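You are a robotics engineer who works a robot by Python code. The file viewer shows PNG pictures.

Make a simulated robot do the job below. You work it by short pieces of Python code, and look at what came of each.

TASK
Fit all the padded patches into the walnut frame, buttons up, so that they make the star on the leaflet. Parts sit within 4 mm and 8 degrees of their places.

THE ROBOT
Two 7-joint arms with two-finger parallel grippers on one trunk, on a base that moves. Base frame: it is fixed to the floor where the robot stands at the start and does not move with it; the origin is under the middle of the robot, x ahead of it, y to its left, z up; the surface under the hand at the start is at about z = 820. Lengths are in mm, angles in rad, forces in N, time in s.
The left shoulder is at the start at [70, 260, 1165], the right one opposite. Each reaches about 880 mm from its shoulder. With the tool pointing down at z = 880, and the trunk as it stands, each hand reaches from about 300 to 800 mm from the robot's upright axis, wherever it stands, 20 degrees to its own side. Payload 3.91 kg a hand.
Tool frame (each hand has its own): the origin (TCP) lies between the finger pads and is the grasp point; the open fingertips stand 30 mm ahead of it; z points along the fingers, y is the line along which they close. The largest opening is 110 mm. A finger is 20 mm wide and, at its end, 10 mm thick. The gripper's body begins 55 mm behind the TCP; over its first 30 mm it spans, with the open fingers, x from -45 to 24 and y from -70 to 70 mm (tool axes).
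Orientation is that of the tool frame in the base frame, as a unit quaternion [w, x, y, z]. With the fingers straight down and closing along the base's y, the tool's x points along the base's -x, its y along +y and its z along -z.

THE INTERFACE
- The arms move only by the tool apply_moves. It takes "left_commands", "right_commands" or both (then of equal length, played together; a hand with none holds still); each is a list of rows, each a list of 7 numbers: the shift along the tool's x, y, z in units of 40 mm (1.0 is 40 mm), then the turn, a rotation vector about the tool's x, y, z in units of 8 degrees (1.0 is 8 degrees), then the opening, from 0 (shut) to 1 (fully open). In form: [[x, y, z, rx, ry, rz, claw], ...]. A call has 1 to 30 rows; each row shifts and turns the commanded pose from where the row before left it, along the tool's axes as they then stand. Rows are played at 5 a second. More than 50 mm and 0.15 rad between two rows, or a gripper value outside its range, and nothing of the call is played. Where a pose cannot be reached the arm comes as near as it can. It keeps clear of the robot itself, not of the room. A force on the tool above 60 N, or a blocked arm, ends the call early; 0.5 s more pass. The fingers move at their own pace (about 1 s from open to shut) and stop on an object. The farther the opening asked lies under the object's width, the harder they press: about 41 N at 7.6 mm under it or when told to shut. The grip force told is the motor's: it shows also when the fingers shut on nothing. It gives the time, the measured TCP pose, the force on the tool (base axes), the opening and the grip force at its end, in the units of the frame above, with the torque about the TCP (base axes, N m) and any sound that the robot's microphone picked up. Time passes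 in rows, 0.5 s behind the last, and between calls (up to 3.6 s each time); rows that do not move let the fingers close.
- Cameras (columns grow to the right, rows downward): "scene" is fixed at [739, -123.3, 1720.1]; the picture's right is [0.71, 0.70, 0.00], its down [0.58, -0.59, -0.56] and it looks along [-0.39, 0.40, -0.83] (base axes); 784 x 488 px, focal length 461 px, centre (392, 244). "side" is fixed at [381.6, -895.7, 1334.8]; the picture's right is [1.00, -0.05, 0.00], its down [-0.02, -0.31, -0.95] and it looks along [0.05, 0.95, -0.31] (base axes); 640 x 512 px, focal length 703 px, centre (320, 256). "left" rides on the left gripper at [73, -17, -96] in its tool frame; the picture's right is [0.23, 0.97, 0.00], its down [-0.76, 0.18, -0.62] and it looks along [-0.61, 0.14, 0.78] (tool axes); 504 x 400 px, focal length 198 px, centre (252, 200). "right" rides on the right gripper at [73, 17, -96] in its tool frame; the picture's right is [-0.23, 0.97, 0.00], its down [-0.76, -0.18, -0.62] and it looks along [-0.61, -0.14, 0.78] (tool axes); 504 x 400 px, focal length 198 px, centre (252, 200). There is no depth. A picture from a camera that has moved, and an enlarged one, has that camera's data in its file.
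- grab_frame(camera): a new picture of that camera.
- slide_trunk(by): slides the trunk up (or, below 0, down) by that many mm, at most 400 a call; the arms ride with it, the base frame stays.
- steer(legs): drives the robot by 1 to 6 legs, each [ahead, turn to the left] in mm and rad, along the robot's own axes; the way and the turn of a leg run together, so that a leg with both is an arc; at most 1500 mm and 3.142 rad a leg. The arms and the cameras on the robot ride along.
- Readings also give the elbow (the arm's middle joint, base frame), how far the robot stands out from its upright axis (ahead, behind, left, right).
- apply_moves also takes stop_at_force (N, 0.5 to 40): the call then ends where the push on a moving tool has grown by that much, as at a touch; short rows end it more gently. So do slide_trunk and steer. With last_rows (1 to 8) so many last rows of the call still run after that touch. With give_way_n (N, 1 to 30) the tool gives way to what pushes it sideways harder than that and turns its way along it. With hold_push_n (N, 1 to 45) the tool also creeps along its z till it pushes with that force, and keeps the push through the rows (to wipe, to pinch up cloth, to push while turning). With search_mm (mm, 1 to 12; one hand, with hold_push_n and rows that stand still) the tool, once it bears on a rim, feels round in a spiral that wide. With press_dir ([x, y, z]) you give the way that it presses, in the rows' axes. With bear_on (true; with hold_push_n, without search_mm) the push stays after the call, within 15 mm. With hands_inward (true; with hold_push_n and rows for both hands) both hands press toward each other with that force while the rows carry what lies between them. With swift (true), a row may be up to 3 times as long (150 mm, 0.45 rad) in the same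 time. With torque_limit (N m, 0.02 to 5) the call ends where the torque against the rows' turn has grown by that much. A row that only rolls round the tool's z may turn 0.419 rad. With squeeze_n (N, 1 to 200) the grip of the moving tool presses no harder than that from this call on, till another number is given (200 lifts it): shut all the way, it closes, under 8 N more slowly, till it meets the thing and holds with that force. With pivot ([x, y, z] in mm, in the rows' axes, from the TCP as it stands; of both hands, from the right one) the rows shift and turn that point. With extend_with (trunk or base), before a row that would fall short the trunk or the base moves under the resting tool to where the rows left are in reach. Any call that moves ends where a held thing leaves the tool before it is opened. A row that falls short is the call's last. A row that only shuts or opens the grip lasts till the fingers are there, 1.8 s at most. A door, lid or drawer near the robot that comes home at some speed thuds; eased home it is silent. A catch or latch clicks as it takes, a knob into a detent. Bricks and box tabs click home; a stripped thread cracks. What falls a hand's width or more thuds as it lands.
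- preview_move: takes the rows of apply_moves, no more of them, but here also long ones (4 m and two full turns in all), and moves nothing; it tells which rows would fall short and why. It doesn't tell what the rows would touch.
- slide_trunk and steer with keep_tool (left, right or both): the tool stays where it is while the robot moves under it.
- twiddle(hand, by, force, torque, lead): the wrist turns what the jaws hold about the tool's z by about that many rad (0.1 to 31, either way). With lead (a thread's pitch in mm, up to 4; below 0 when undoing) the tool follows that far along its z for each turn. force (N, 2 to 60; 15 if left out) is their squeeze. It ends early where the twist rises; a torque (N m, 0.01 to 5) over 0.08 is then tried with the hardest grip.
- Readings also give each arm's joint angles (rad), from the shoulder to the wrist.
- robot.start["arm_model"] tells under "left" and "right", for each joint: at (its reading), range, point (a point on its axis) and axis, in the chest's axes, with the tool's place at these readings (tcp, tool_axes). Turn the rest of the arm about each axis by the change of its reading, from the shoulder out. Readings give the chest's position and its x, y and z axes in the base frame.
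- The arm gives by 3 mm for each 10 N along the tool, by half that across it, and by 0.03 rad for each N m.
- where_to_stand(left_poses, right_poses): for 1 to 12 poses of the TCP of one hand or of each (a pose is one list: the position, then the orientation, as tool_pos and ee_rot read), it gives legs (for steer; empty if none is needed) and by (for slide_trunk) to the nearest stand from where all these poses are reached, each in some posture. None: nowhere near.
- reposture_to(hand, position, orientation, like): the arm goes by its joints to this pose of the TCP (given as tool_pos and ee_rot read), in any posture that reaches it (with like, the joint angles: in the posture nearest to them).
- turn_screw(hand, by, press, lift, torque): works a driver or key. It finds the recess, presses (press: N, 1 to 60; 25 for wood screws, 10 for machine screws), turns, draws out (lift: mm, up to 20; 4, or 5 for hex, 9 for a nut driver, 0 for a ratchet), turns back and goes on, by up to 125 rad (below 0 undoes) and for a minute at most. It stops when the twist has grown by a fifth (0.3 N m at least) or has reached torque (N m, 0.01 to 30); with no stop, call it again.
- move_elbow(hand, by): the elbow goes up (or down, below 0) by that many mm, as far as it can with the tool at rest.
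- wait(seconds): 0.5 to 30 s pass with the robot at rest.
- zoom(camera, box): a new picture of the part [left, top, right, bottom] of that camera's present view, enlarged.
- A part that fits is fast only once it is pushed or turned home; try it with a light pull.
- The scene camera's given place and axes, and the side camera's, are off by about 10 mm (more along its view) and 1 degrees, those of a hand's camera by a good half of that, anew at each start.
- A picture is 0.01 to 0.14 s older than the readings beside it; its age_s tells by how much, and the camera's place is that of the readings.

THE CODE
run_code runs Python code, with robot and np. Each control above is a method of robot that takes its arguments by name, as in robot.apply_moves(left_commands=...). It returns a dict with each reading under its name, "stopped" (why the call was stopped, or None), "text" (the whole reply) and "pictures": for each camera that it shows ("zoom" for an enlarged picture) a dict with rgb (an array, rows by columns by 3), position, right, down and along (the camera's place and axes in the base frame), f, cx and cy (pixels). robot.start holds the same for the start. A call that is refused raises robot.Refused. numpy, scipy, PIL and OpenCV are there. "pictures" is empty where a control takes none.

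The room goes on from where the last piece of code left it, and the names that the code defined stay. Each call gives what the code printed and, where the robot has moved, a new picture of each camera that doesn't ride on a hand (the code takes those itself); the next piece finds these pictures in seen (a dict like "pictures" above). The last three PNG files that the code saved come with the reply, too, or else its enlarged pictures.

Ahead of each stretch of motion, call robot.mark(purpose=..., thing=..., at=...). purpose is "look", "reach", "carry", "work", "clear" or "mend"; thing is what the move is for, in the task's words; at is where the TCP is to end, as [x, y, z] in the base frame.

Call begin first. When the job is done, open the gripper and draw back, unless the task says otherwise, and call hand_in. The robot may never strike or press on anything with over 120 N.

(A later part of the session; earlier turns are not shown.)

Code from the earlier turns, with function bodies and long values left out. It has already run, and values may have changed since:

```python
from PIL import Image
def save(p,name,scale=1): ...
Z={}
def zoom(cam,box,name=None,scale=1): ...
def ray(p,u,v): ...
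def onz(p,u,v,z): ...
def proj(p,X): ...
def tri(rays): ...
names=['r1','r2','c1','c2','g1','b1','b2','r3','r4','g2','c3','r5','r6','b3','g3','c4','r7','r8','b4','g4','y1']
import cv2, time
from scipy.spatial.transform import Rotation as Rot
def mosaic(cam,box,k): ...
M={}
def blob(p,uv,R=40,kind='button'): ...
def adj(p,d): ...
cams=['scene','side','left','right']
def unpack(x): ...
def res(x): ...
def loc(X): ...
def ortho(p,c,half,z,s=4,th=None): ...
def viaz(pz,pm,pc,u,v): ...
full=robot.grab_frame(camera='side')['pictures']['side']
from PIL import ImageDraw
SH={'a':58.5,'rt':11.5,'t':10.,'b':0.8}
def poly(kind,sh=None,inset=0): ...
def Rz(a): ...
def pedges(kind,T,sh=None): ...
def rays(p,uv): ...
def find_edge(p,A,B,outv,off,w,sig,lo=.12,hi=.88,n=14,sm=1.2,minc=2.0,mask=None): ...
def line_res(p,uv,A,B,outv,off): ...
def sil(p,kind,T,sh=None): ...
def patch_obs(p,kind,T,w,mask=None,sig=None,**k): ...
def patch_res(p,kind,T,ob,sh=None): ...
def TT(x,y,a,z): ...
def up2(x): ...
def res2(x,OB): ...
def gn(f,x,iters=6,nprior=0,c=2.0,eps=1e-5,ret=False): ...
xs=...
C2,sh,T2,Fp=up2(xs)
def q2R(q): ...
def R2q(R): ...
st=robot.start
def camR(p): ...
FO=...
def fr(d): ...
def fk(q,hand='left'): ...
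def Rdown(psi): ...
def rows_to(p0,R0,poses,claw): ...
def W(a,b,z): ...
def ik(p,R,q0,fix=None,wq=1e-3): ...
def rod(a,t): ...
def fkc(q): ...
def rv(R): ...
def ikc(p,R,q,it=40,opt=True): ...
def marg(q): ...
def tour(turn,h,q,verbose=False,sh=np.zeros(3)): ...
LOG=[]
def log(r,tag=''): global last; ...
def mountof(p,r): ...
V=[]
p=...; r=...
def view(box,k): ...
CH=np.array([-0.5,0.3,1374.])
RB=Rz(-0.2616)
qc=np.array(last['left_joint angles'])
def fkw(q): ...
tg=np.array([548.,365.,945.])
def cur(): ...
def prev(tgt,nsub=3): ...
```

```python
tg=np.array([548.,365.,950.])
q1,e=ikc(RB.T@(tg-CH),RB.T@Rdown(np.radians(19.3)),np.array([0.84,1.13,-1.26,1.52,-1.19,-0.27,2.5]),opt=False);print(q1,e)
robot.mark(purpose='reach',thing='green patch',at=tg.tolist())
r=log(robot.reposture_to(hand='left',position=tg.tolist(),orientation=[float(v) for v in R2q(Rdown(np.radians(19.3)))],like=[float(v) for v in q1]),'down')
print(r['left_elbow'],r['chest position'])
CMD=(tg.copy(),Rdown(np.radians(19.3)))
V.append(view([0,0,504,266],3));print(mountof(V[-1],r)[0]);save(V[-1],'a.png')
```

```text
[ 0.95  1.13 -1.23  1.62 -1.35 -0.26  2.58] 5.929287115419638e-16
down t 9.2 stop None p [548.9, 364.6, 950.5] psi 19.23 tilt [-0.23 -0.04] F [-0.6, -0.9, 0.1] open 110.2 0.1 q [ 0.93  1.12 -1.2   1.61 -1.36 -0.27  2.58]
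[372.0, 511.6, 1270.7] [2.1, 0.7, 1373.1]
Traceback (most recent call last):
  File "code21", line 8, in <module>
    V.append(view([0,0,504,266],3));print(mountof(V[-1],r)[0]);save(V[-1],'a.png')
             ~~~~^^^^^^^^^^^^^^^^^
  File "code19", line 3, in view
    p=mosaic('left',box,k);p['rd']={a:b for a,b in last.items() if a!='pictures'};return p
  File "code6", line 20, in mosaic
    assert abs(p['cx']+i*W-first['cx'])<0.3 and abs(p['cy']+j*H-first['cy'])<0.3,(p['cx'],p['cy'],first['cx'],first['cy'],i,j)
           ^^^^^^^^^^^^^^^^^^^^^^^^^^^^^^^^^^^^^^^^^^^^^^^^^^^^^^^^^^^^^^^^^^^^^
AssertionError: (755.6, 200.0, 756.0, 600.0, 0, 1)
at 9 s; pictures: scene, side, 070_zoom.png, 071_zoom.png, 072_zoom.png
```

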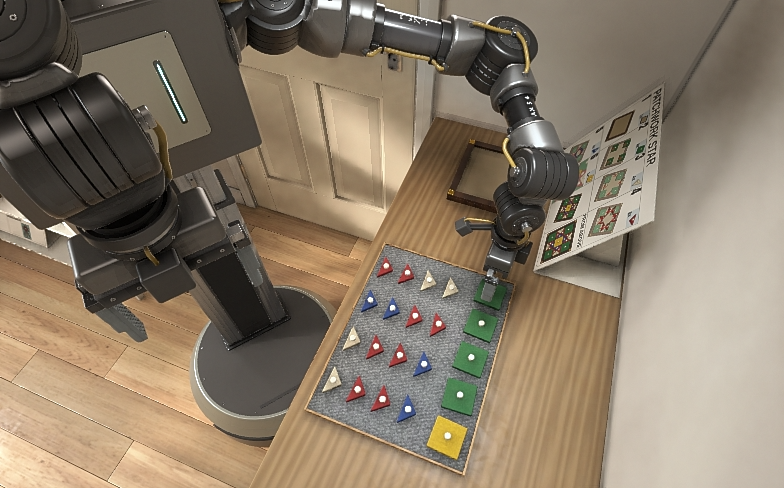

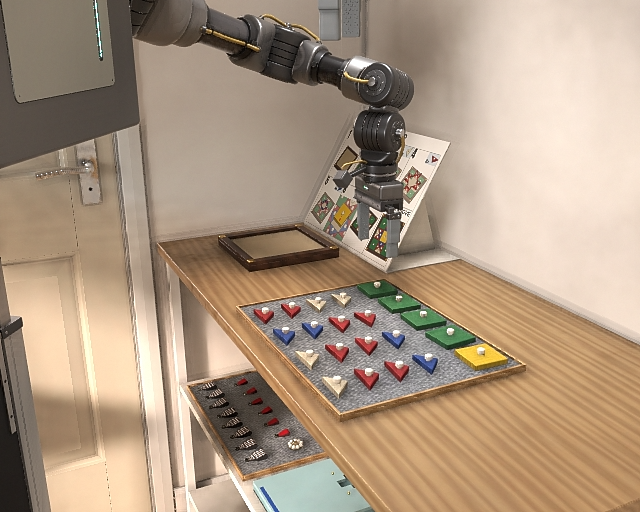

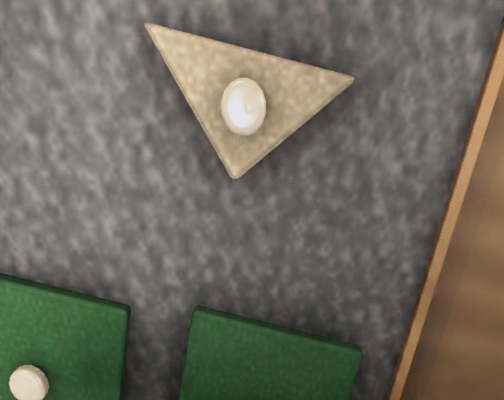

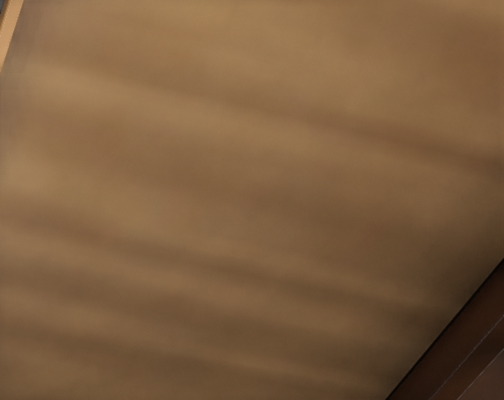

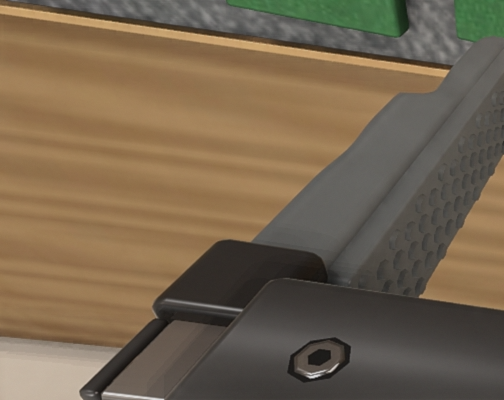

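```python
V.append(view([0,0,504,200],4));print(mountof(V[-1],last)[0]);save(V[-1],'v.png',.5)
_r=np.array([0.2266,0.974,0]);_r/=np.linalg.norm(_r);_a=np.array([-0.6073,0.1414,0.7818]);_a-=_r*(_a@_r);_a/=np.linalg.norm(_a)
RM0=np.stack([_r,np.cross(_a,_r),_a],1);PM0=np.array([73.,-17,-96])
PM=np.array([75.1,-17.6,-95.75]);RM=RM0@Rot.from_rotvec(xs[15:18]).as_matrix()
def setcam(p,R,o):
    q=dict(p);q['position']=np.array(o);q['right'],q['down'],q['along']=R.T;return q
def tool_of(p):
    Rt=camR(p)@RM0.T
    return (np.array(p['position'])-Rt@PM0+np.array(p['rd']['left_tool_pos']))/2,Rt
def cam_from_tool(p,pt,Rt): return setcam(p,Rt@RM,pt+Rt@PM)
def handmask(p,opening,m=1.0):
    """picture mask of fingers and body"""
    c=setcam(p,RM,PM);im=np.zeros(p['rgb'].shape[:2],np.uint8);h=opening/2
    bx=[]
    for s in(-1,1):
        bx+=[([-10-m,10+m],[s*(h-m),s*(h+10+m)],[0,30+m]),([-10.5-m,10.5+m],[s*(h-m),s*(h+16+m)],[-50,7+m]),([-14,14],[s*(h-2),s*(h+24)],[-55,-38])]
    bx+=[([-45,25],[-72,72],[-75,-52])]
    for a,b,cz in bx:
        X=np.array([[x,y,z] for x in a for y in b for z in cz],float)
        X=X[(X-PM)@RM[:,2]>3]
        cv2.fillConvexPoly(im,cv2.convexHull(np.round(proj(c,X)).astype(np.int32)),1)
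    return im>0
def mk(c,im,extra=()):
    H,Wd=im.shape
    def f(X):
        u,v=proj(c,X).astype(int)
        return not(0<=u<Wd and 0<=v<H) or im[v,u]
    return f
def pnp(p,c,T,ws=(5,2.5,1.2),use=None):
    im=handmask(p,p['rd']['left_opening'],2.5)
    for w in ws:
        m=mk(c,im);OB={n:patch_obs(c,n[0],T[n],w,mask=m,n=8) for n in (use or T)}
        OB={n:o for n,o in OB.items() if o}
        f=lambda d:np.concatenate([patch_res(adj(c,d),n[0],T[n],o)/(.06*w) for n,o in OB.items()]+[d/[10,10,10,.03,.03,.03]])
        d,r,sd=gn(f,np.zeros(6),3,nprior=6,ret=True,c=4 if w>2 else 2);c=adj(c,d)
    print('pnp n',len(r),'med',(np.median(np.abs(r))*.06*w).round(3),'sd',sd[:3],np.degrees(sd[3:]),list(OB))
    return c
def outline(c,T,name,scale=.5,crop=None):
    im=Image.fromarray(c['rgb']).convert('RGB');d=ImageDraw.Draw(im)
    for n,t in T.items():
        for i,tb,(A,B),ov in sil(c,n[0],t):
            o=np.array(c['position']);nn=np.cross(B-A,A-o);nn/=np.linalg.norm(nn);nn*=np.sign(nn@ov)*SH['b']
            if min((A-o)@c['along'],(B-o)@c['along'])<20: continue
            d.line([tuple(proj(c,A+nn)-.5),tuple(proj(c,B+nn)-.5)],fill=(0,255,255),width=1)
    if crop: im=im.crop(crop)
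    im.resize((int(im.width*scale),int(im.height*scale)),Image.LANCZOS).save(name)
HE=[]
off=None
for p in V:
    ptl,Rtl=tool_of(p);c=cam_from_tool(p,ptl,Rtl)
    if p is V[0]: c=dict(C2['left'])
    elif off is not None: c['position']=c['position']+off
    c=pnp(p,c,T2)
    off=c['position']-(ptl+Rtl@PM)
    HE.append((ptl,Rtl,c['position'],camR(c)))
    print(ptl,'offset',off,np.degrees(rv((Rtl@RM0).T@camR(c))))
outline(c,T2,'v.png',.75)
```

```text
[ 72.59 -17.22 -93.43]
pnp n 368 med 0.059 sd [0.05 0.08 0.07] [0.01 0.01 0.01] ['r1', 'r2', 'c1', 'c2', 'g1', 'b1', 'b2', 'r3', 'r4', 'g2', 'c3', 'r5', 'r6', 'b3', 'g3', 'r8', 'b4', 'g4', 'y1']
[ 417.36  503.93 1154.11] offset [ 0.68 -6.81  3.9 ] [ 0.11 -0.05 -0.1 ]
pnp n 414 med 0.076 sd [0.06 0.1  0.07] [0.01 0.01 0.01] ['c1', 'c2', 'g1', 'b2', 'r3', 'r4', 'g2', 'c3', 'r5', 'r6', 'b3', 'g3', 'c4', 'r7', 'r8', 'b4', 'g4', 'y1']
[ 532.88  379.04 1154.13] offset [-0.63 -4.51  3.61] [0.13 0.   0.04]
pnp n 155 med 0.056 sd [0.07 0.17 0.07] [0.04 0.02 0.01] ['c2', 'g1', 'r4', 'g2', 'g3', 'g4']
[549.22 364.5  949.25] offset [-2.1  -2.86  7.64] [ 0.19 -0.04 -0.15]
at 9 s; pictures: v.png
```

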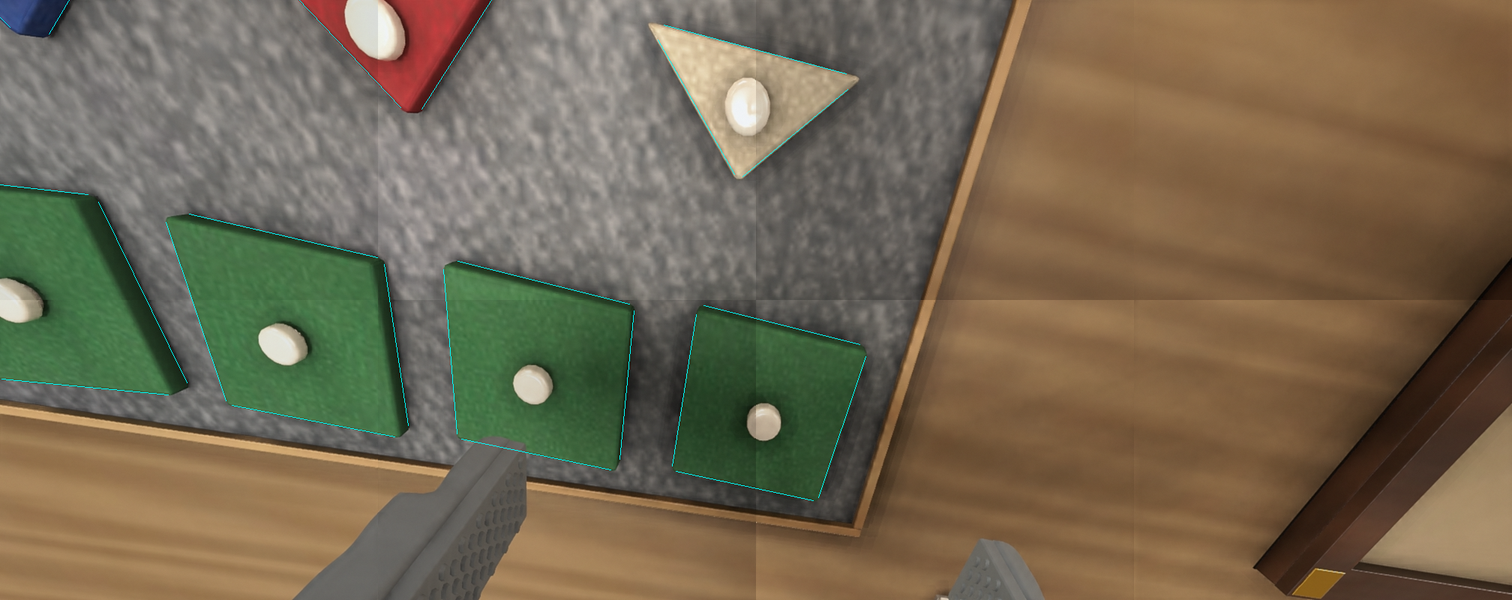

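```python
PM0=np.array([72.4,-17.9,-93.9])
HE=[(*tool_of(p),h[2],h[3]) for p,h in zip(V,HE)]
C0=np.array([500,350,850.])
def fing_res(PMx,RMx):
    return np.concatenate([proj(setcam(Z[n],RMx,PMx),np.array(X)*[.96,1,1]+[0,0,-.3])-np.array(uv)/2 for n,uv,X in FO])
def he(x):
    s,t,Rw=x[0],x[1:4],Rot.from_rotvec(x[4:7]).as_matrix();PMx=x[7:10];RMx=RM0@Rot.from_rotvec(x[10:13]).as_matrix()
    r=[]
    for pt_,Rt_,o,Rc in HE:
        r+=[(C0+t+s*Rw@(o-C0)-pt_-Rt_@PMx)/.6,rv((Rt_@RMx).T@Rw@Rc)/.0012]
    r+=[x[4:6]/.001,fing_res(PMx,RMx)/3]
    return np.concatenate(r)
xh,r,sd=gn(he,np.r_[1.018,0,0,0,0,0,0,PM,0,0,0],5,c=5,ret=True)
print(xh[0].round(4),sd[0].round(4),xh[1:4],sd[1:4],np.degrees(xh[4:7]),xh[7:10],sd[7:10],np.degrees(xh[10:13]));print(r)
print({k:v*xh[0] for k,v in SH.items()},xs[33]*xh[0])
Rw=Rot.from_rotvec(xh[4:7]).as_matrix()
def s2w(X): return C0+xh[1:4]+xh[0]*Rw@(np.array(X)-C0)
for n in ('g1','y1','r1','c4'): print(n,s2w(T2[n][1]))
print(s2w([xs[29],xs[30],xs[32]]),np.degrees(xs[31]+xh[6]))
Image.new('RGB',(8,8)).save('a.png')
```

```text
1.0202 0.0027 [  1.83   4.45 -10.54] [0.55 0.46 1.05] [-0.01  0.02 -0.14] [ 74.89 -17.19 -96.03] [0.32 0.35 0.45] [ 0.17 -0.12  0.03]
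[-0.18 -0.2   0.35 -0.46 -0.28 -0.38  0.62 -0.29 -0.15 -0.34  0.39  1.64 -0.43  0.5  -0.2   0.72 -0.05 -1.02 -0.21  0.34  0.04  0.13 -0.29  0.12  0.13 -0.28
 -0.01 -0.14]
{'a': np.float64(58.8110603686929), 'rt': np.float64(11.860292548828294), 't': np.float64(9.84779770261913), 'b': np.float64(1.7842829122604436)} 99.477089740327
g1 [550.56 369.46 836.82]
y1 [674.63  74.78 836.84]
r1 [336.66 259.11 836.91]
c4 [445.96  -0.42 836.93]
[353.48 664.12 840.75] 22.775023144626054
at 9 s; pictures: a.png
```

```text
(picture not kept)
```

```python
PM=xh[7:10].copy();RM=RM0@Rot.from_rotvec(xh[10:13]).as_matrix()
SH.update(a=58.8,rt=11.84,t=9.85,b=1.8)
ZTRAY=836.87
TW={n:TT(*s2w(T2[n][1])[:2],xs[36+3*i]+xh[6],ZTRAY) for i,n in enumerate(names)}
FC=s2w([xs[29],xs[30],xs[32]]);TH=xs[31]+xh[6]
E1=np.array([np.cos(TH),np.sin(TH),0]);E2=np.array([-np.sin(TH),np.cos(TH),0])
CW={c:setcam(C2[c],Rw@camR(C2[c]),s2w(C2[c]['position'])) for c in cams}
def fixedcam(p,c): return setcam(p,camR(CW[c]),CW[c]['position'])
def tool_from_cam(c):
    Rt=camR(c)@RM.T;return np.array(c['position'])-Rt@PM,Rt
def yaw(R): return np.arctan2(-R[1,0],-R[0,0])
cV2=setcam(V[2],Rw@HE[2][3],s2w(HE[2][2]));pv,Rv=tool_from_cam(cV2)
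print('seen',pv,np.degrees(yaw(Rv)),'cmd',CMD[0])
CPSI=np.radians(19.3)
def play(poses,claw,tag,**kw):
    """poses: list of (p,R) of the commanded tool"""
    global CMD
    rows=rows_to(CMD[0],CMD[1],poses,claw)
    r=robot.apply_moves(left_commands=rows,**kw)
    CMD=(np.array(poses[-1][0],float),poses[-1][1])
    log(r,tag)
    ex=[l for l in r['text'].split('\n') if not l.startswith(('time_s','left_','right_','trunk travel','robot x','stands out','chest '))]
    if ex: print('   TEXT:',ex)
    return r
OPEN=26/110
tgt=TW['g1'][1]+[0,0,32.5]
robot.mark(purpose='reach',thing='green patch',at=tgt.round(1).tolist())
goal=tgt-(pv-CMD[0])
fz=np.array([.08,.24,.44,.63,.78,.89,.96,1]);fx=np.array([.15,.45,.75,.95,1,1,1,1])
poses=[(CMD[0]+(goal-CMD[0])*[a,a,b],CMD[1]) for a,b in zip(fx,fz)]
r=play(poses,[.8,.6,.4,OPEN,OPEN,OPEN,OPEN,OPEN],'to g1')
print(CMD[0])
p=view([126,0,378,300],4);save(p,'a.png',.8);Vg=p;print(mountof(p,r)[0])
uv=proj(fixedcam(full,'side'),tgt-[0,0,25]);u,v=uv.astype(int)
zoom('side',[u-50,v-40,u+50,v+40],'b',1.5)
```

```text
seen [548.46 365.07 950.11] 19.242118389231692 cmd [548. 365. 950.]
to g1 t 11.3 stop None p [549.7, 370.2, 868.8] psi 19.23 tilt [-0.32 -0.17] F [-0.2, 0.4, 0.0] open 26.0 0.0 q [ 0.82  1.03 -1.26  1.4  -1.15 -0.29  2.41]
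   TEXT: ["left joints allow a turn about the tool's z of: [5.76, -0.698]"]
[550.1  369.39 869.26]
[ 73.27 -18.38 -95.23]
at 11 s; pictures: scene, side, a.png, b.png
```

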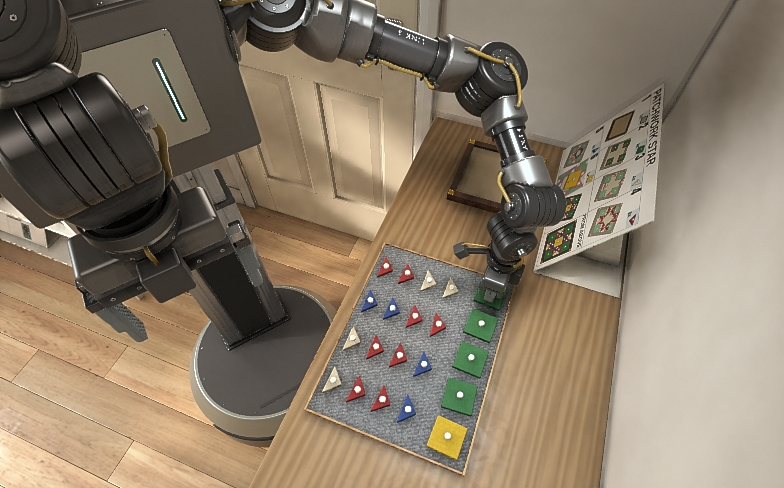

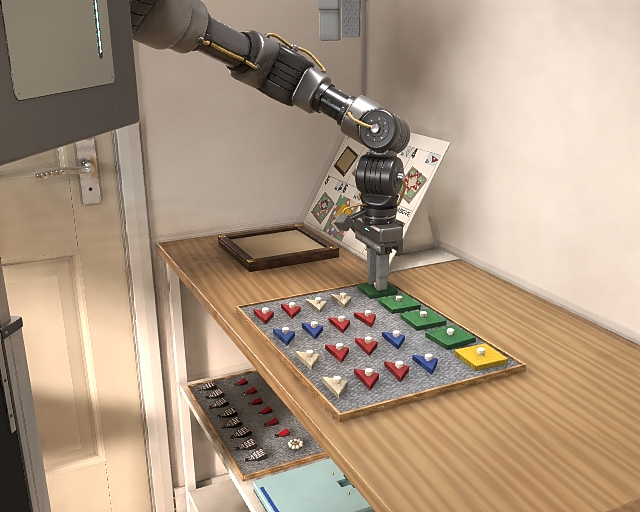

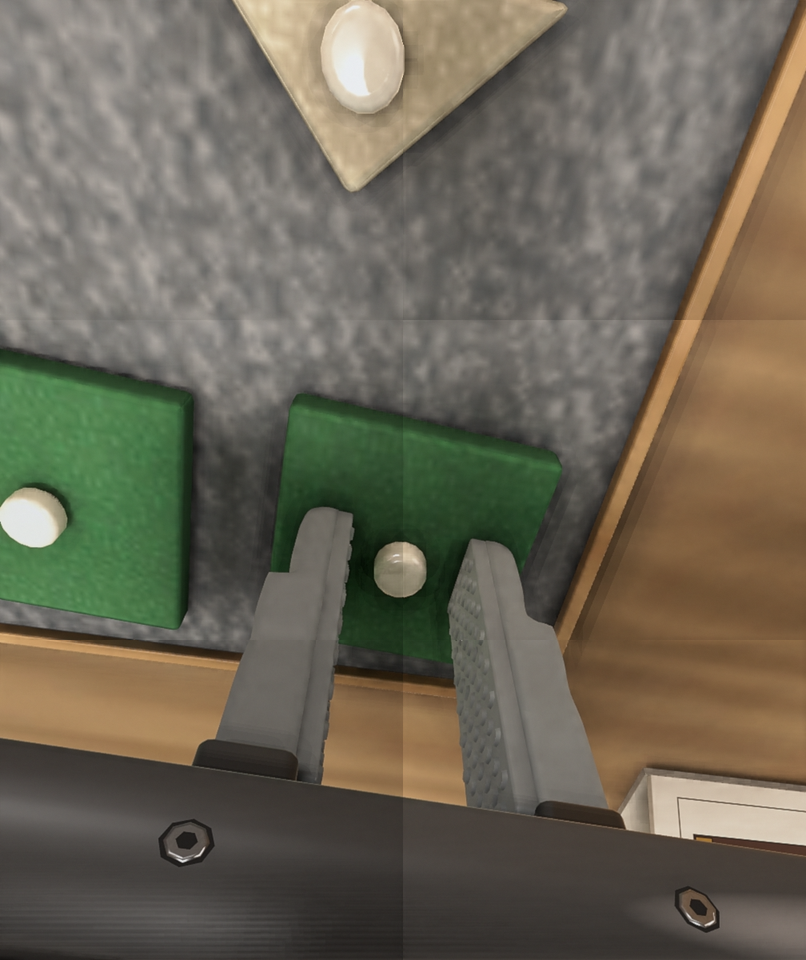

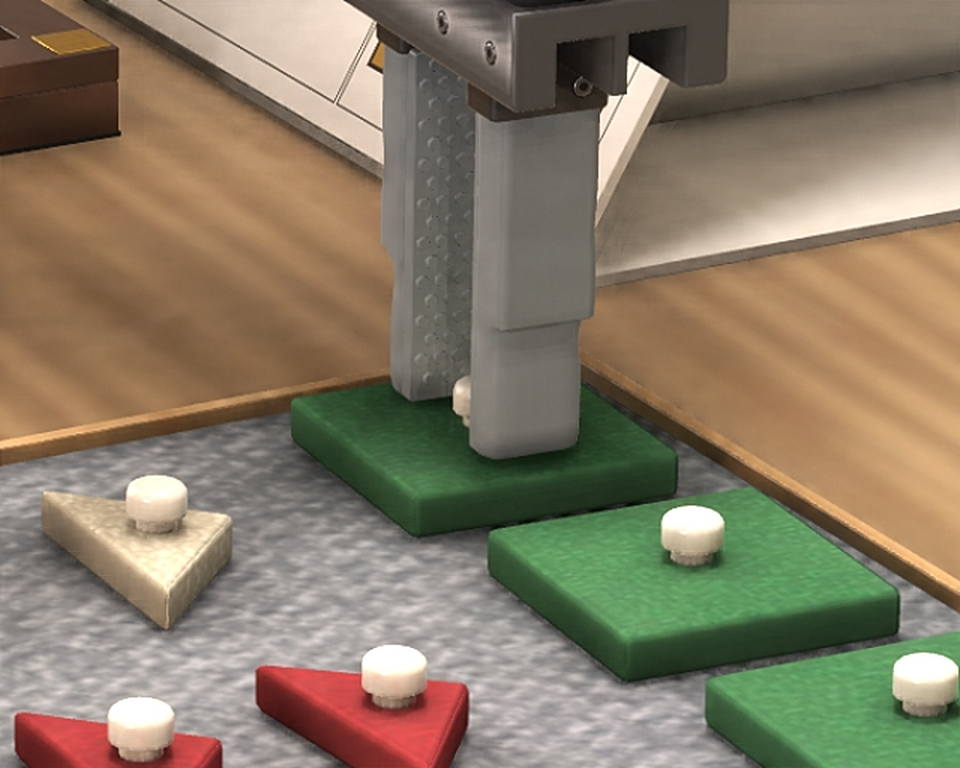

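```python
p=view([0,0,378,200],4)
c=pnp(p,cam_from_tool(p,*CMD),TW,ws=(3,1.5,1))
pv,Rv=tool_from_cam(c);print('seen',pv,np.degrees(yaw(Rv)),np.degrees(Rv[:2,2]),'cmd',CMD[0],'tgt',tgt)
sd_=fixedcam(Z['b'],'side');im=Image.fromarray(sd_['rgb']).resize((1280,1024),Image.LANCZOS);d=ImageDraw.Draw(im)
for s_ in(-1,1):
    X=np.array([[10,13,30],[-10,13,30],[-10,23,30],[10,23,30],[10,13,30]])*[1,s_,1]@Rv.T+pv
    d.line([tuple(u) for u in proj(sd_,X)*2],fill=(255,0,0))
for i,tb,(A,B),ov in sil(sd_,'g',TW['g1']):
    nn=np.cross(B-A,A-sd_['position']);nn/=np.linalg.norm(nn);nn*=np.sign(nn@ov)*SH['b'];d.line([tuple(proj(sd_,A+nn)*2),tuple(proj(sd_,B+nn)*2)],fill=(0,255,255))
im.crop((340,400,940,760)).resize((1200,720),Image.LANCZOS).save('b.png')
```

```text
pnp n 87 med 0.038 sd [0.07 0.16 0.06] [0.06 0.02 0.01] ['c2', 'g1', 'g2', 'g3']
seen [550.41 369.97 869.2 ] 19.222104907576856 [-0.67 -0.29] cmd [550.1  369.39 869.26] tgt [550.56 369.46 869.37]
at 11 s; pictures: b.png
```

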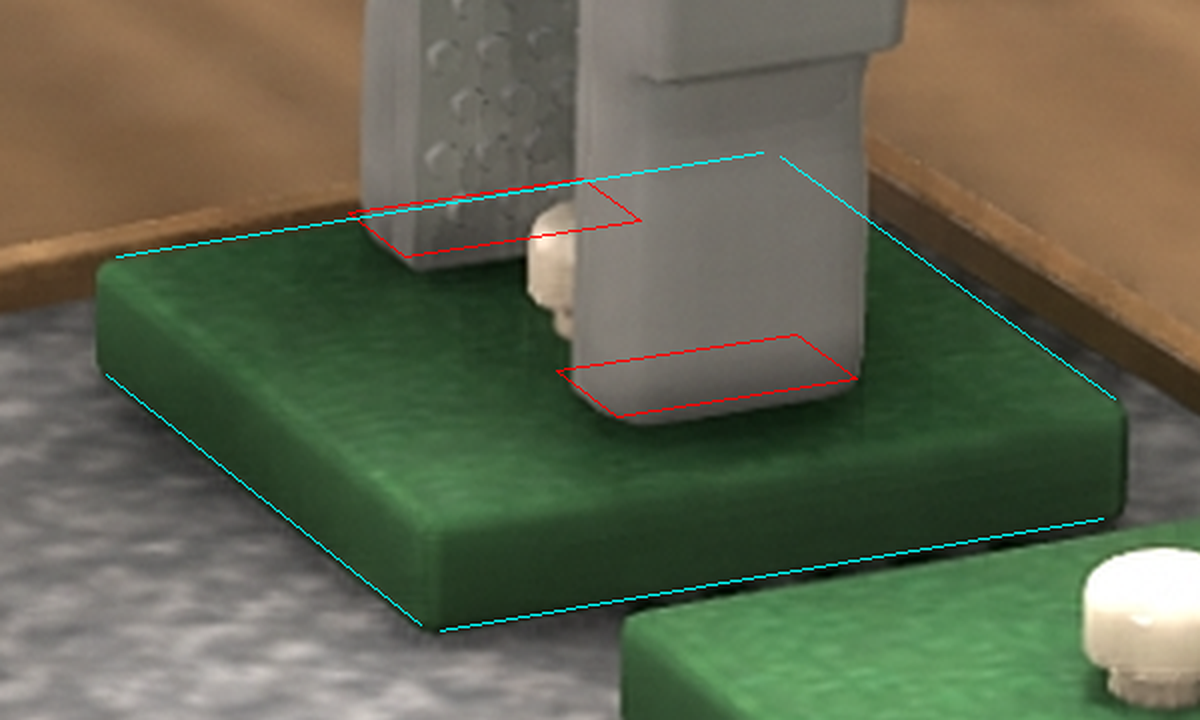

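```python
Pg=p
pt_,Rt_=tool_of(p);print('reported',pt_,np.degrees(yaw(Rt_)),np.degrees(Rt_[:2,2]))
for v_ in V: print(np.degrees(tool_of(v_)[1][:2,2]))
def profile(c,A,B,ov,off,w=4,lo=.2,hi=.8):
    o=np.array(c['position']);d=(B-A)/np.linalg.norm(B-A);nn=np.cross(d,A-o);nn/=np.linalg.norm(nn);nn*=np.sign(nn@ov)
    ss=np.arange(-w,w+.01,.1);X=A+(B-A)*np.linspace(lo,hi,60)[None,:,None]+(off+ss)[:,None,None]*nn
    G=(proj(c,X)-.5).astype(np.float32)
    return ss,cv2.remap(c['rgb'],G[...,0],G[...,1],cv2.INTER_LINEAR).astype(float).mean(1)
for n,k in (('g1',2),('g2',2),('g2',1),('g2',0),('g2',3)):
    i,tb,(A,B),ov=sil(c,'g',TW[n])[k]
    ss,pr=profile(c,A,B,ov,SH['b'],2)
    print(n,i,tb);print(np.c_[ss,pr][::3].T.round(1))
Image.fromarray(p['rgb'][330:800,380:1260]).resize((1760,940),Image.LANCZOS).save('b.png')
```

```text
reported [549.4  369.88 869.51] 19.205319016349247 [-0.29 -0.1 ]
[0.01 0.02]
[-0.04 -0.1 ]
[-0.13 -0.09]
g1 2 1
[[-2.  -1.7 -1.4 -1.1 -0.8 -0.5 -0.2  0.1  0.4  0.7  1.   1.3  1.6  1.9]
 [41.9 40.2 38.9 37.5 36.1 34.8 34.3 41.3 48.6 53.8 60.8 65.8 69.2 71.3]
 [66.4 63.2 60.8 58.8 56.6 54.4 51.7 49.2 48.5 52.8 59.6 64.5 68.  70. ]
 [39.5 37.5 36.2 35.  33.7 32.4 31.9 38.7 45.8 50.9 57.4 62.2 65.2 67.1]]
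g2 2 1
[[ -2.   -1.7  -1.4  -1.1  -0.8  -0.5  -0.2   0.1   0.4   0.7   1.    1.3   1.6   1.9]
 [ 44.2  42.2  40.4  38.8  37.2  35.8  36.1  46.3  54.2  67.7  87.9  97.4 103.1 107. ]
 [ 69.3  66.3  63.5  61.1  58.4  56.2  53.   52.1  53.6  66.6  86.3  95.4 101.  104.9]
 [ 42.2  40.2  38.5  37.   35.3  33.7  33.7  43.8  51.4  64.4  83.5  92.6  98.1 101.6]]
g2 1 1
[[-2.  -1.7 -1.4 -1.1 -0.8 -0.5 -0.2  0.1  0.4  0.7  1.   1.3  1.6  1.9]
 [37.7 31.1 27.4 26.2 24.7 23.6 24.2 27.8 34.4 38.2 42.6 49.  54.8 59.2]
 [62.7 51.7 45.4 42.9 40.6 39.  36.6 32.8 34.8 37.7 42.1 48.2 53.8 58. ]
 [37.9 30.4 26.4 25.4 23.9 23.  23.3 26.  32.2 35.6 39.9 46.2 51.5 55.8]]
g2 0 0
[[ -2.   -1.7  -1.4  -1.1  -0.8  -0.5  -0.2   0.1   0.4   0.7   1.    1.3   1.6   1.9]
 [ 83.4  83.6  84.3  85.3  86.9  86.7  70.4  88.5 115.6 115.3 117.  118.4 118.8 119.4]
 [133.5 133.9 134.6 136.2 138.3 136.4 109.8 106.3 117.6 114.  115.6 116.8 117.1 117.4]
 [ 82.   82.6  83.3  84.3  86.2  86.8  70.7  86.4 111.3 110.6 112.1 113.3 113.6 114. ]]
g2 3 0
[[ -2.   -1.7  -1.4  -1.1  -0.8  -0.5  -0.2   0.1   0.4   0.7   1.    1.3   1.6   1.9]
 [ 68.2  68.2  68.4  68.4  68.1  67.6  67.   67.3  96.6 111.7 111.  112.1 112.2 111.2]
 [116.1 116.1 116.4 116.5 116.2 115.4 114.3 107.9 111.  110.1 108.8 109.8 110.  109.4]
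 [ 70.3  70.2  70.4  70.3  70.2  69.7  68.7  67.3  93.4 106.6 105.9 107.  107.2 106.5]]
at 11 s; pictures: b.png
```

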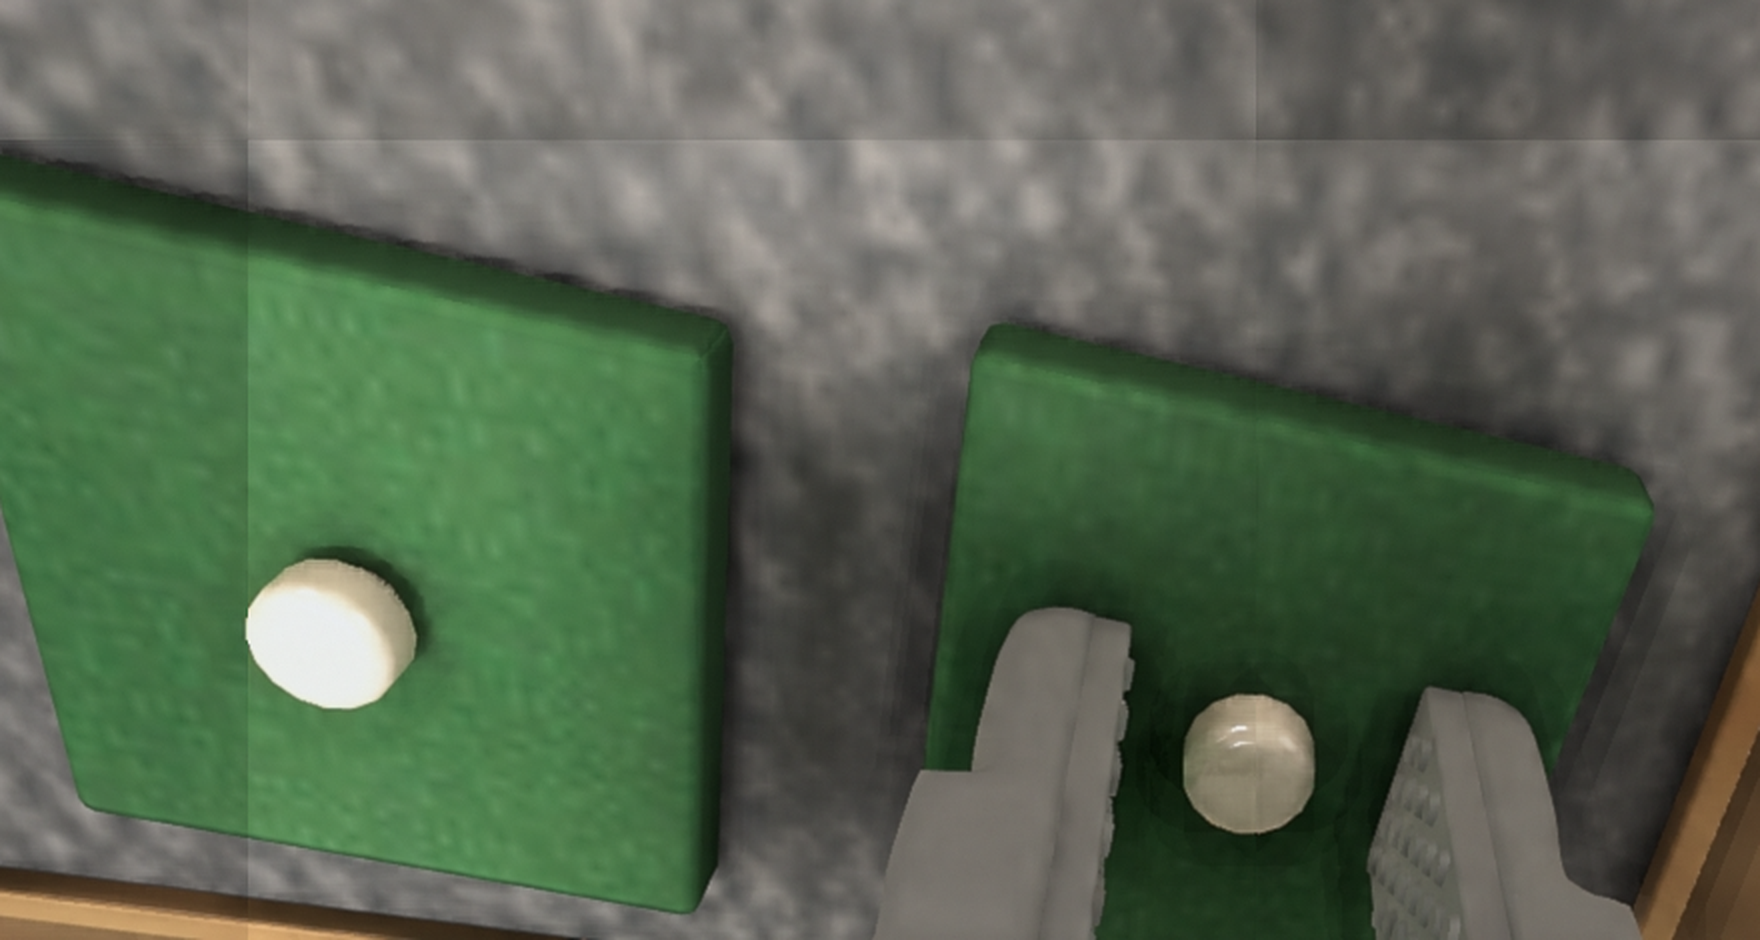

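```python
robot.mark(purpose='reach',thing='green patch',at=tgt.round(1).tolist())
r=play([CMD],[0],'grip g1',squeeze_n=20)
def Rprior(p): return tool_of(p)[1]@RM
def pnp2(p,c,T,ws=(3,1.5,1),free=(),extra=None,quiet=False,sigR=.0008):
    """camera pose from known patches; those in free get x,y,yaw fitted too"""
    im=handmask(p,p['rd']['left_opening'],2.0);Rp=Rprior(p);T=dict(T);o0=np.array(c['position'])
    free=list(free)
    for w in ws:
        m=mk(c,im);OB={n:patch_obs(c,n[0],T[n],w,mask=m,n=14,lo=.07,hi=.93) for n in T}
        OB={n:o for n,o in OB.items() if o}
        def Tn(n,d):
            if n in free:
                k=6+3*free.index(n);return (Rz(d[k+2])@T[n][0],T[n][1]+[d[k],d[k+1],0])
            return T[n]
        def f(d):
            cc=adj(c,d[:6])
            return np.concatenate([patch_res(cc,n[0],Tn(n,d),o)/(.1*w) for n,o in OB.items()]+[rv(Rp.T@camR(cc))/sigR,(cc['position']-o0)/2,d[6:]/5])
        d,r,sd=gn(f,np.zeros(6+3*len(free)),3,nprior=6+3*len(free),ret=True);c=adj(c,d[:6]);T={n:Tn(n,d) for n in T}
    if not quiet: print('pnp n',len(r),'med',(np.median(np.abs(r))*.1*w).round(3),'dR',np.degrees(rv(Rp.T@camR(c))),{n:sum(len(u[2]) for u in o) for n,o in OB.items()})
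    return c,T
def ang(R): return np.arctan2(R[1,0],R[0,0])
for p in (Pg,view([0,0,378,200],4)):
    c,Tn=pnp2(p,cam_from_tool(p,CMD[0],tool_of(p)[1]),TW,free=['g1'])
    pv,Rv=tool_from_cam(c);print('seen',pv,np.degrees(yaw(Rv)),np.degrees(Rv[:2,2]),'piece moved',Tn['g1'][1]-TW['g1'][1],np.degrees(ang(Tn['g1'][0])-ang(TW['g1'][0])))
    HOLD=(Rv.T@Tn['g1'][0],Rv.T@(Tn['g1'][1]-pv));print('in hand',HOLD[1])
outline(c,Tn,'a.png',1,crop=(500,300,1400,800))
```

```text
grip g1 t 12.9 stop None p [549.6, 370.1, 869.1] psi 19.23 tilt [-0.13  0.09] F [0.1, -0.6, 1.2] open 10.4 20.2 q [ 0.82  1.03 -1.26  1.4  -1.15 -0.29  2.41]
   TEXT: ["left joints allow a turn about the tool's z of: [5.76, -0.698]"]
pnp n 158 med 0.066 dR [ 0.01 -0.05 -0.07] {'c2': 25, 'g1': 27, 'r4': 7, 'g2': 56, 'g3': 34}
seen [550.14 369.88 868.9 ] 19.233122819506445 [-0.25 -0.17] piece moved [-0.12 -0.29  0.  ] -0.011580508812530315
in hand [-0.23 -0.73 32.03]
pnp n 166 med 0.058 dR [-0.   -0.09 -0.02] {'c2': 25, 'g1': 35, 'r4': 7, 'g2': 56, 'g3': 34}
seen [550.02 369.67 869.1 ] 19.25793443662629 [-0.12 -0.05] piece moved [-0.22  0.38  0.  ] 0.023368565124717255
in hand [-0.44  0.05 32.23]
at 13 s; pictures: scene, side, a.png
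```

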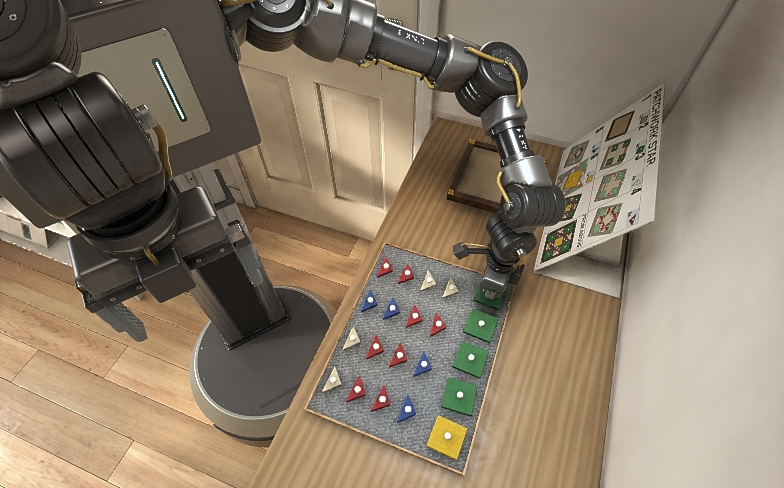

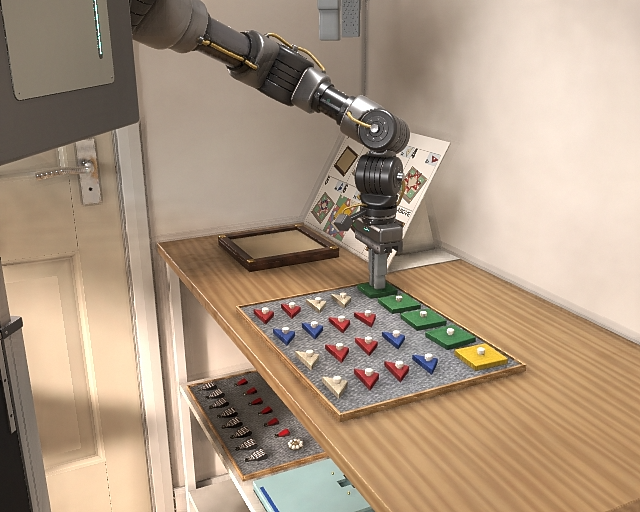

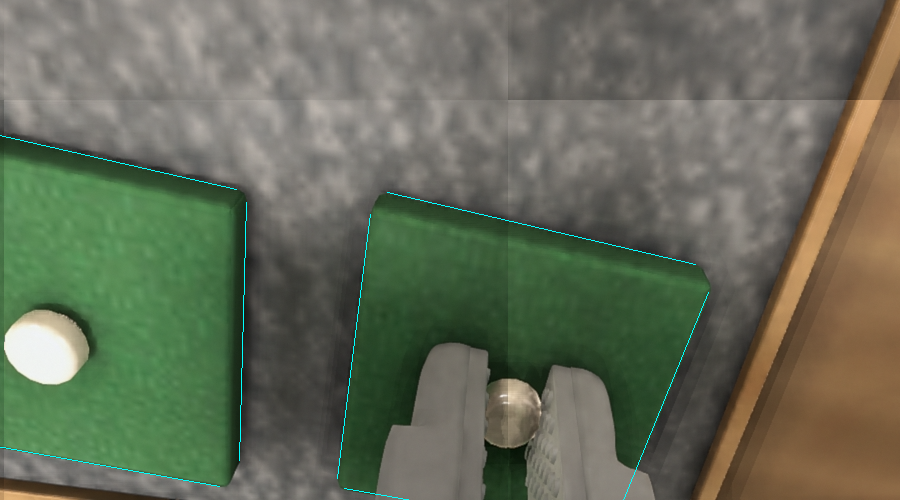

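```python
def unwrap_psi(R,near):
    a=yaw(R);return a+2*np.pi*np.round((near-a)/(2*np.pi))
def arc(p0,a0,p1,a1,up0,up1,zc,vend=4.,v0=7.):
    """lift straight by up0, round over at height zc, come straight down the last up1"""
    p0=np.array(p0,float);p1=np.array(p1,float);D=np.linalg.norm((p1-p0)[:2]);u=np.r_[(p1-p0)[:2]/D,0]
    A=p0+[0,0,up0];B=p1+[0,0,up1];zc=max(zc,A[2],B[2]);Ac=np.r_[A[:2],zc];Bc=np.r_[B[:2],zc];L=min(110,D/2)
    t=np.linspace(0,1,120)[:,None]
    bez=lambda a,b,c:(1-t)**2*a+2*t*(1-t)*b+t**2*c
    P=np.vstack([p0+(A-p0)*t,bez(A,Ac,Ac+u*L),Ac+u*L+(Bc-Ac-2*u*L)*t,bez(Bc-u*L,Bc,B),B+(p1-B)*t])
    h=np.clip((P-p0)@u/D,0,1);ps=a0+(a1-a0)*h
    ds=np.linalg.norm(np.diff(P,axis=0),axis=1);dp=np.abs(np.diff(ps))
    de=np.maximum(ds,dp*45/.142);s=np.r_[0,np.cumsum(de)];sm=(s[1:]+s[:-1])/2
    v=np.minimum(45,np.minimum(np.sqrt(v0**2+2*9*sm),np.sqrt(vend**2+2*6*(s[-1]-sm))))
    T=np.r_[0,np.cumsum(de/v)]+np.arange(len(s))*1e-9;N=int(np.ceil(T[-1]));tt=np.linspace(0,T[-1],N+1)[1:]
    Q=np.stack([np.interp(tt,T,P[:,k]) for k in range(3)],1);aa=np.interp(tt,T,ps)
    return [(q,Rdown(a)) for q,a in zip(Q,aa)]
def check(poses,claw):
    r=robot.preview_move(left_commands=rows_to(CMD[0],CMD[1],poses,claw))
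    if 'every row is in reach' not in r['text']: print(r['text']);return False
    return True
ZFT=840.3;ZIN=842.3
pc=W(60,60,ZFT+8+10);psi=TH+(yaw(Rv)-ang(Tn['g1'][0]))
goal=pc-Rdown(psi)@HOLD[1]
poses=arc(CMD[0],CPSI,goal,psi,14,8,925);print(len(poses),np.array([loc(p) for p,_ in poses]).round(0).T)
if check(poses,0):
    robot.mark(purpose='carry',thing='green patch',at=(goal-[0,0,16]).round(1).tolist())
    r=play(poses,0,'carry g1');CPSI=psi;print('elbow',loc(r['left_elbow']))
    p=view([0,0,504,300],4);save(p,'a.png',.75);print(tool_of(p)[0],CMD[0],np.degrees(tool_of(p)[1][:2,2]))
```

```text
16 [[  67.   67.   67.   66.   65.   65.   64.   63.   62.   61.   61.   60.   60.   60.   60.   60.]
 [-348. -344. -323. -290. -249. -206. -164. -121.  -79.  -41.   -8.   19.   41.   56.   60.   60.]
 [ 880.  898.  913.  922.  925.  925.  925.  925.  925.  925.  924.  921.  916.  908.  897.  891.]]
carry g1 t 16.6 stop None p [385.9, 742.9, 889.2] psi 22.84 tilt [ 0.02 -0.11] F [-0.1, 0.4, -0.1] open 10.4 20.7 q [ 0.36  1.44 -1.4   0.87 -0.61  0.48  1.9 ]
   TEXT: ["left joints allow a turn about the tool's z of: [5.236, -2.094]"]
elbow [-116.79  -37.21 1304.4 ]
[385.25 743.3  889.7 ] [385.19 742.46 890.53] [ 0.11 -0.01]
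at 17 s; pictures: scene, side, a.png
```

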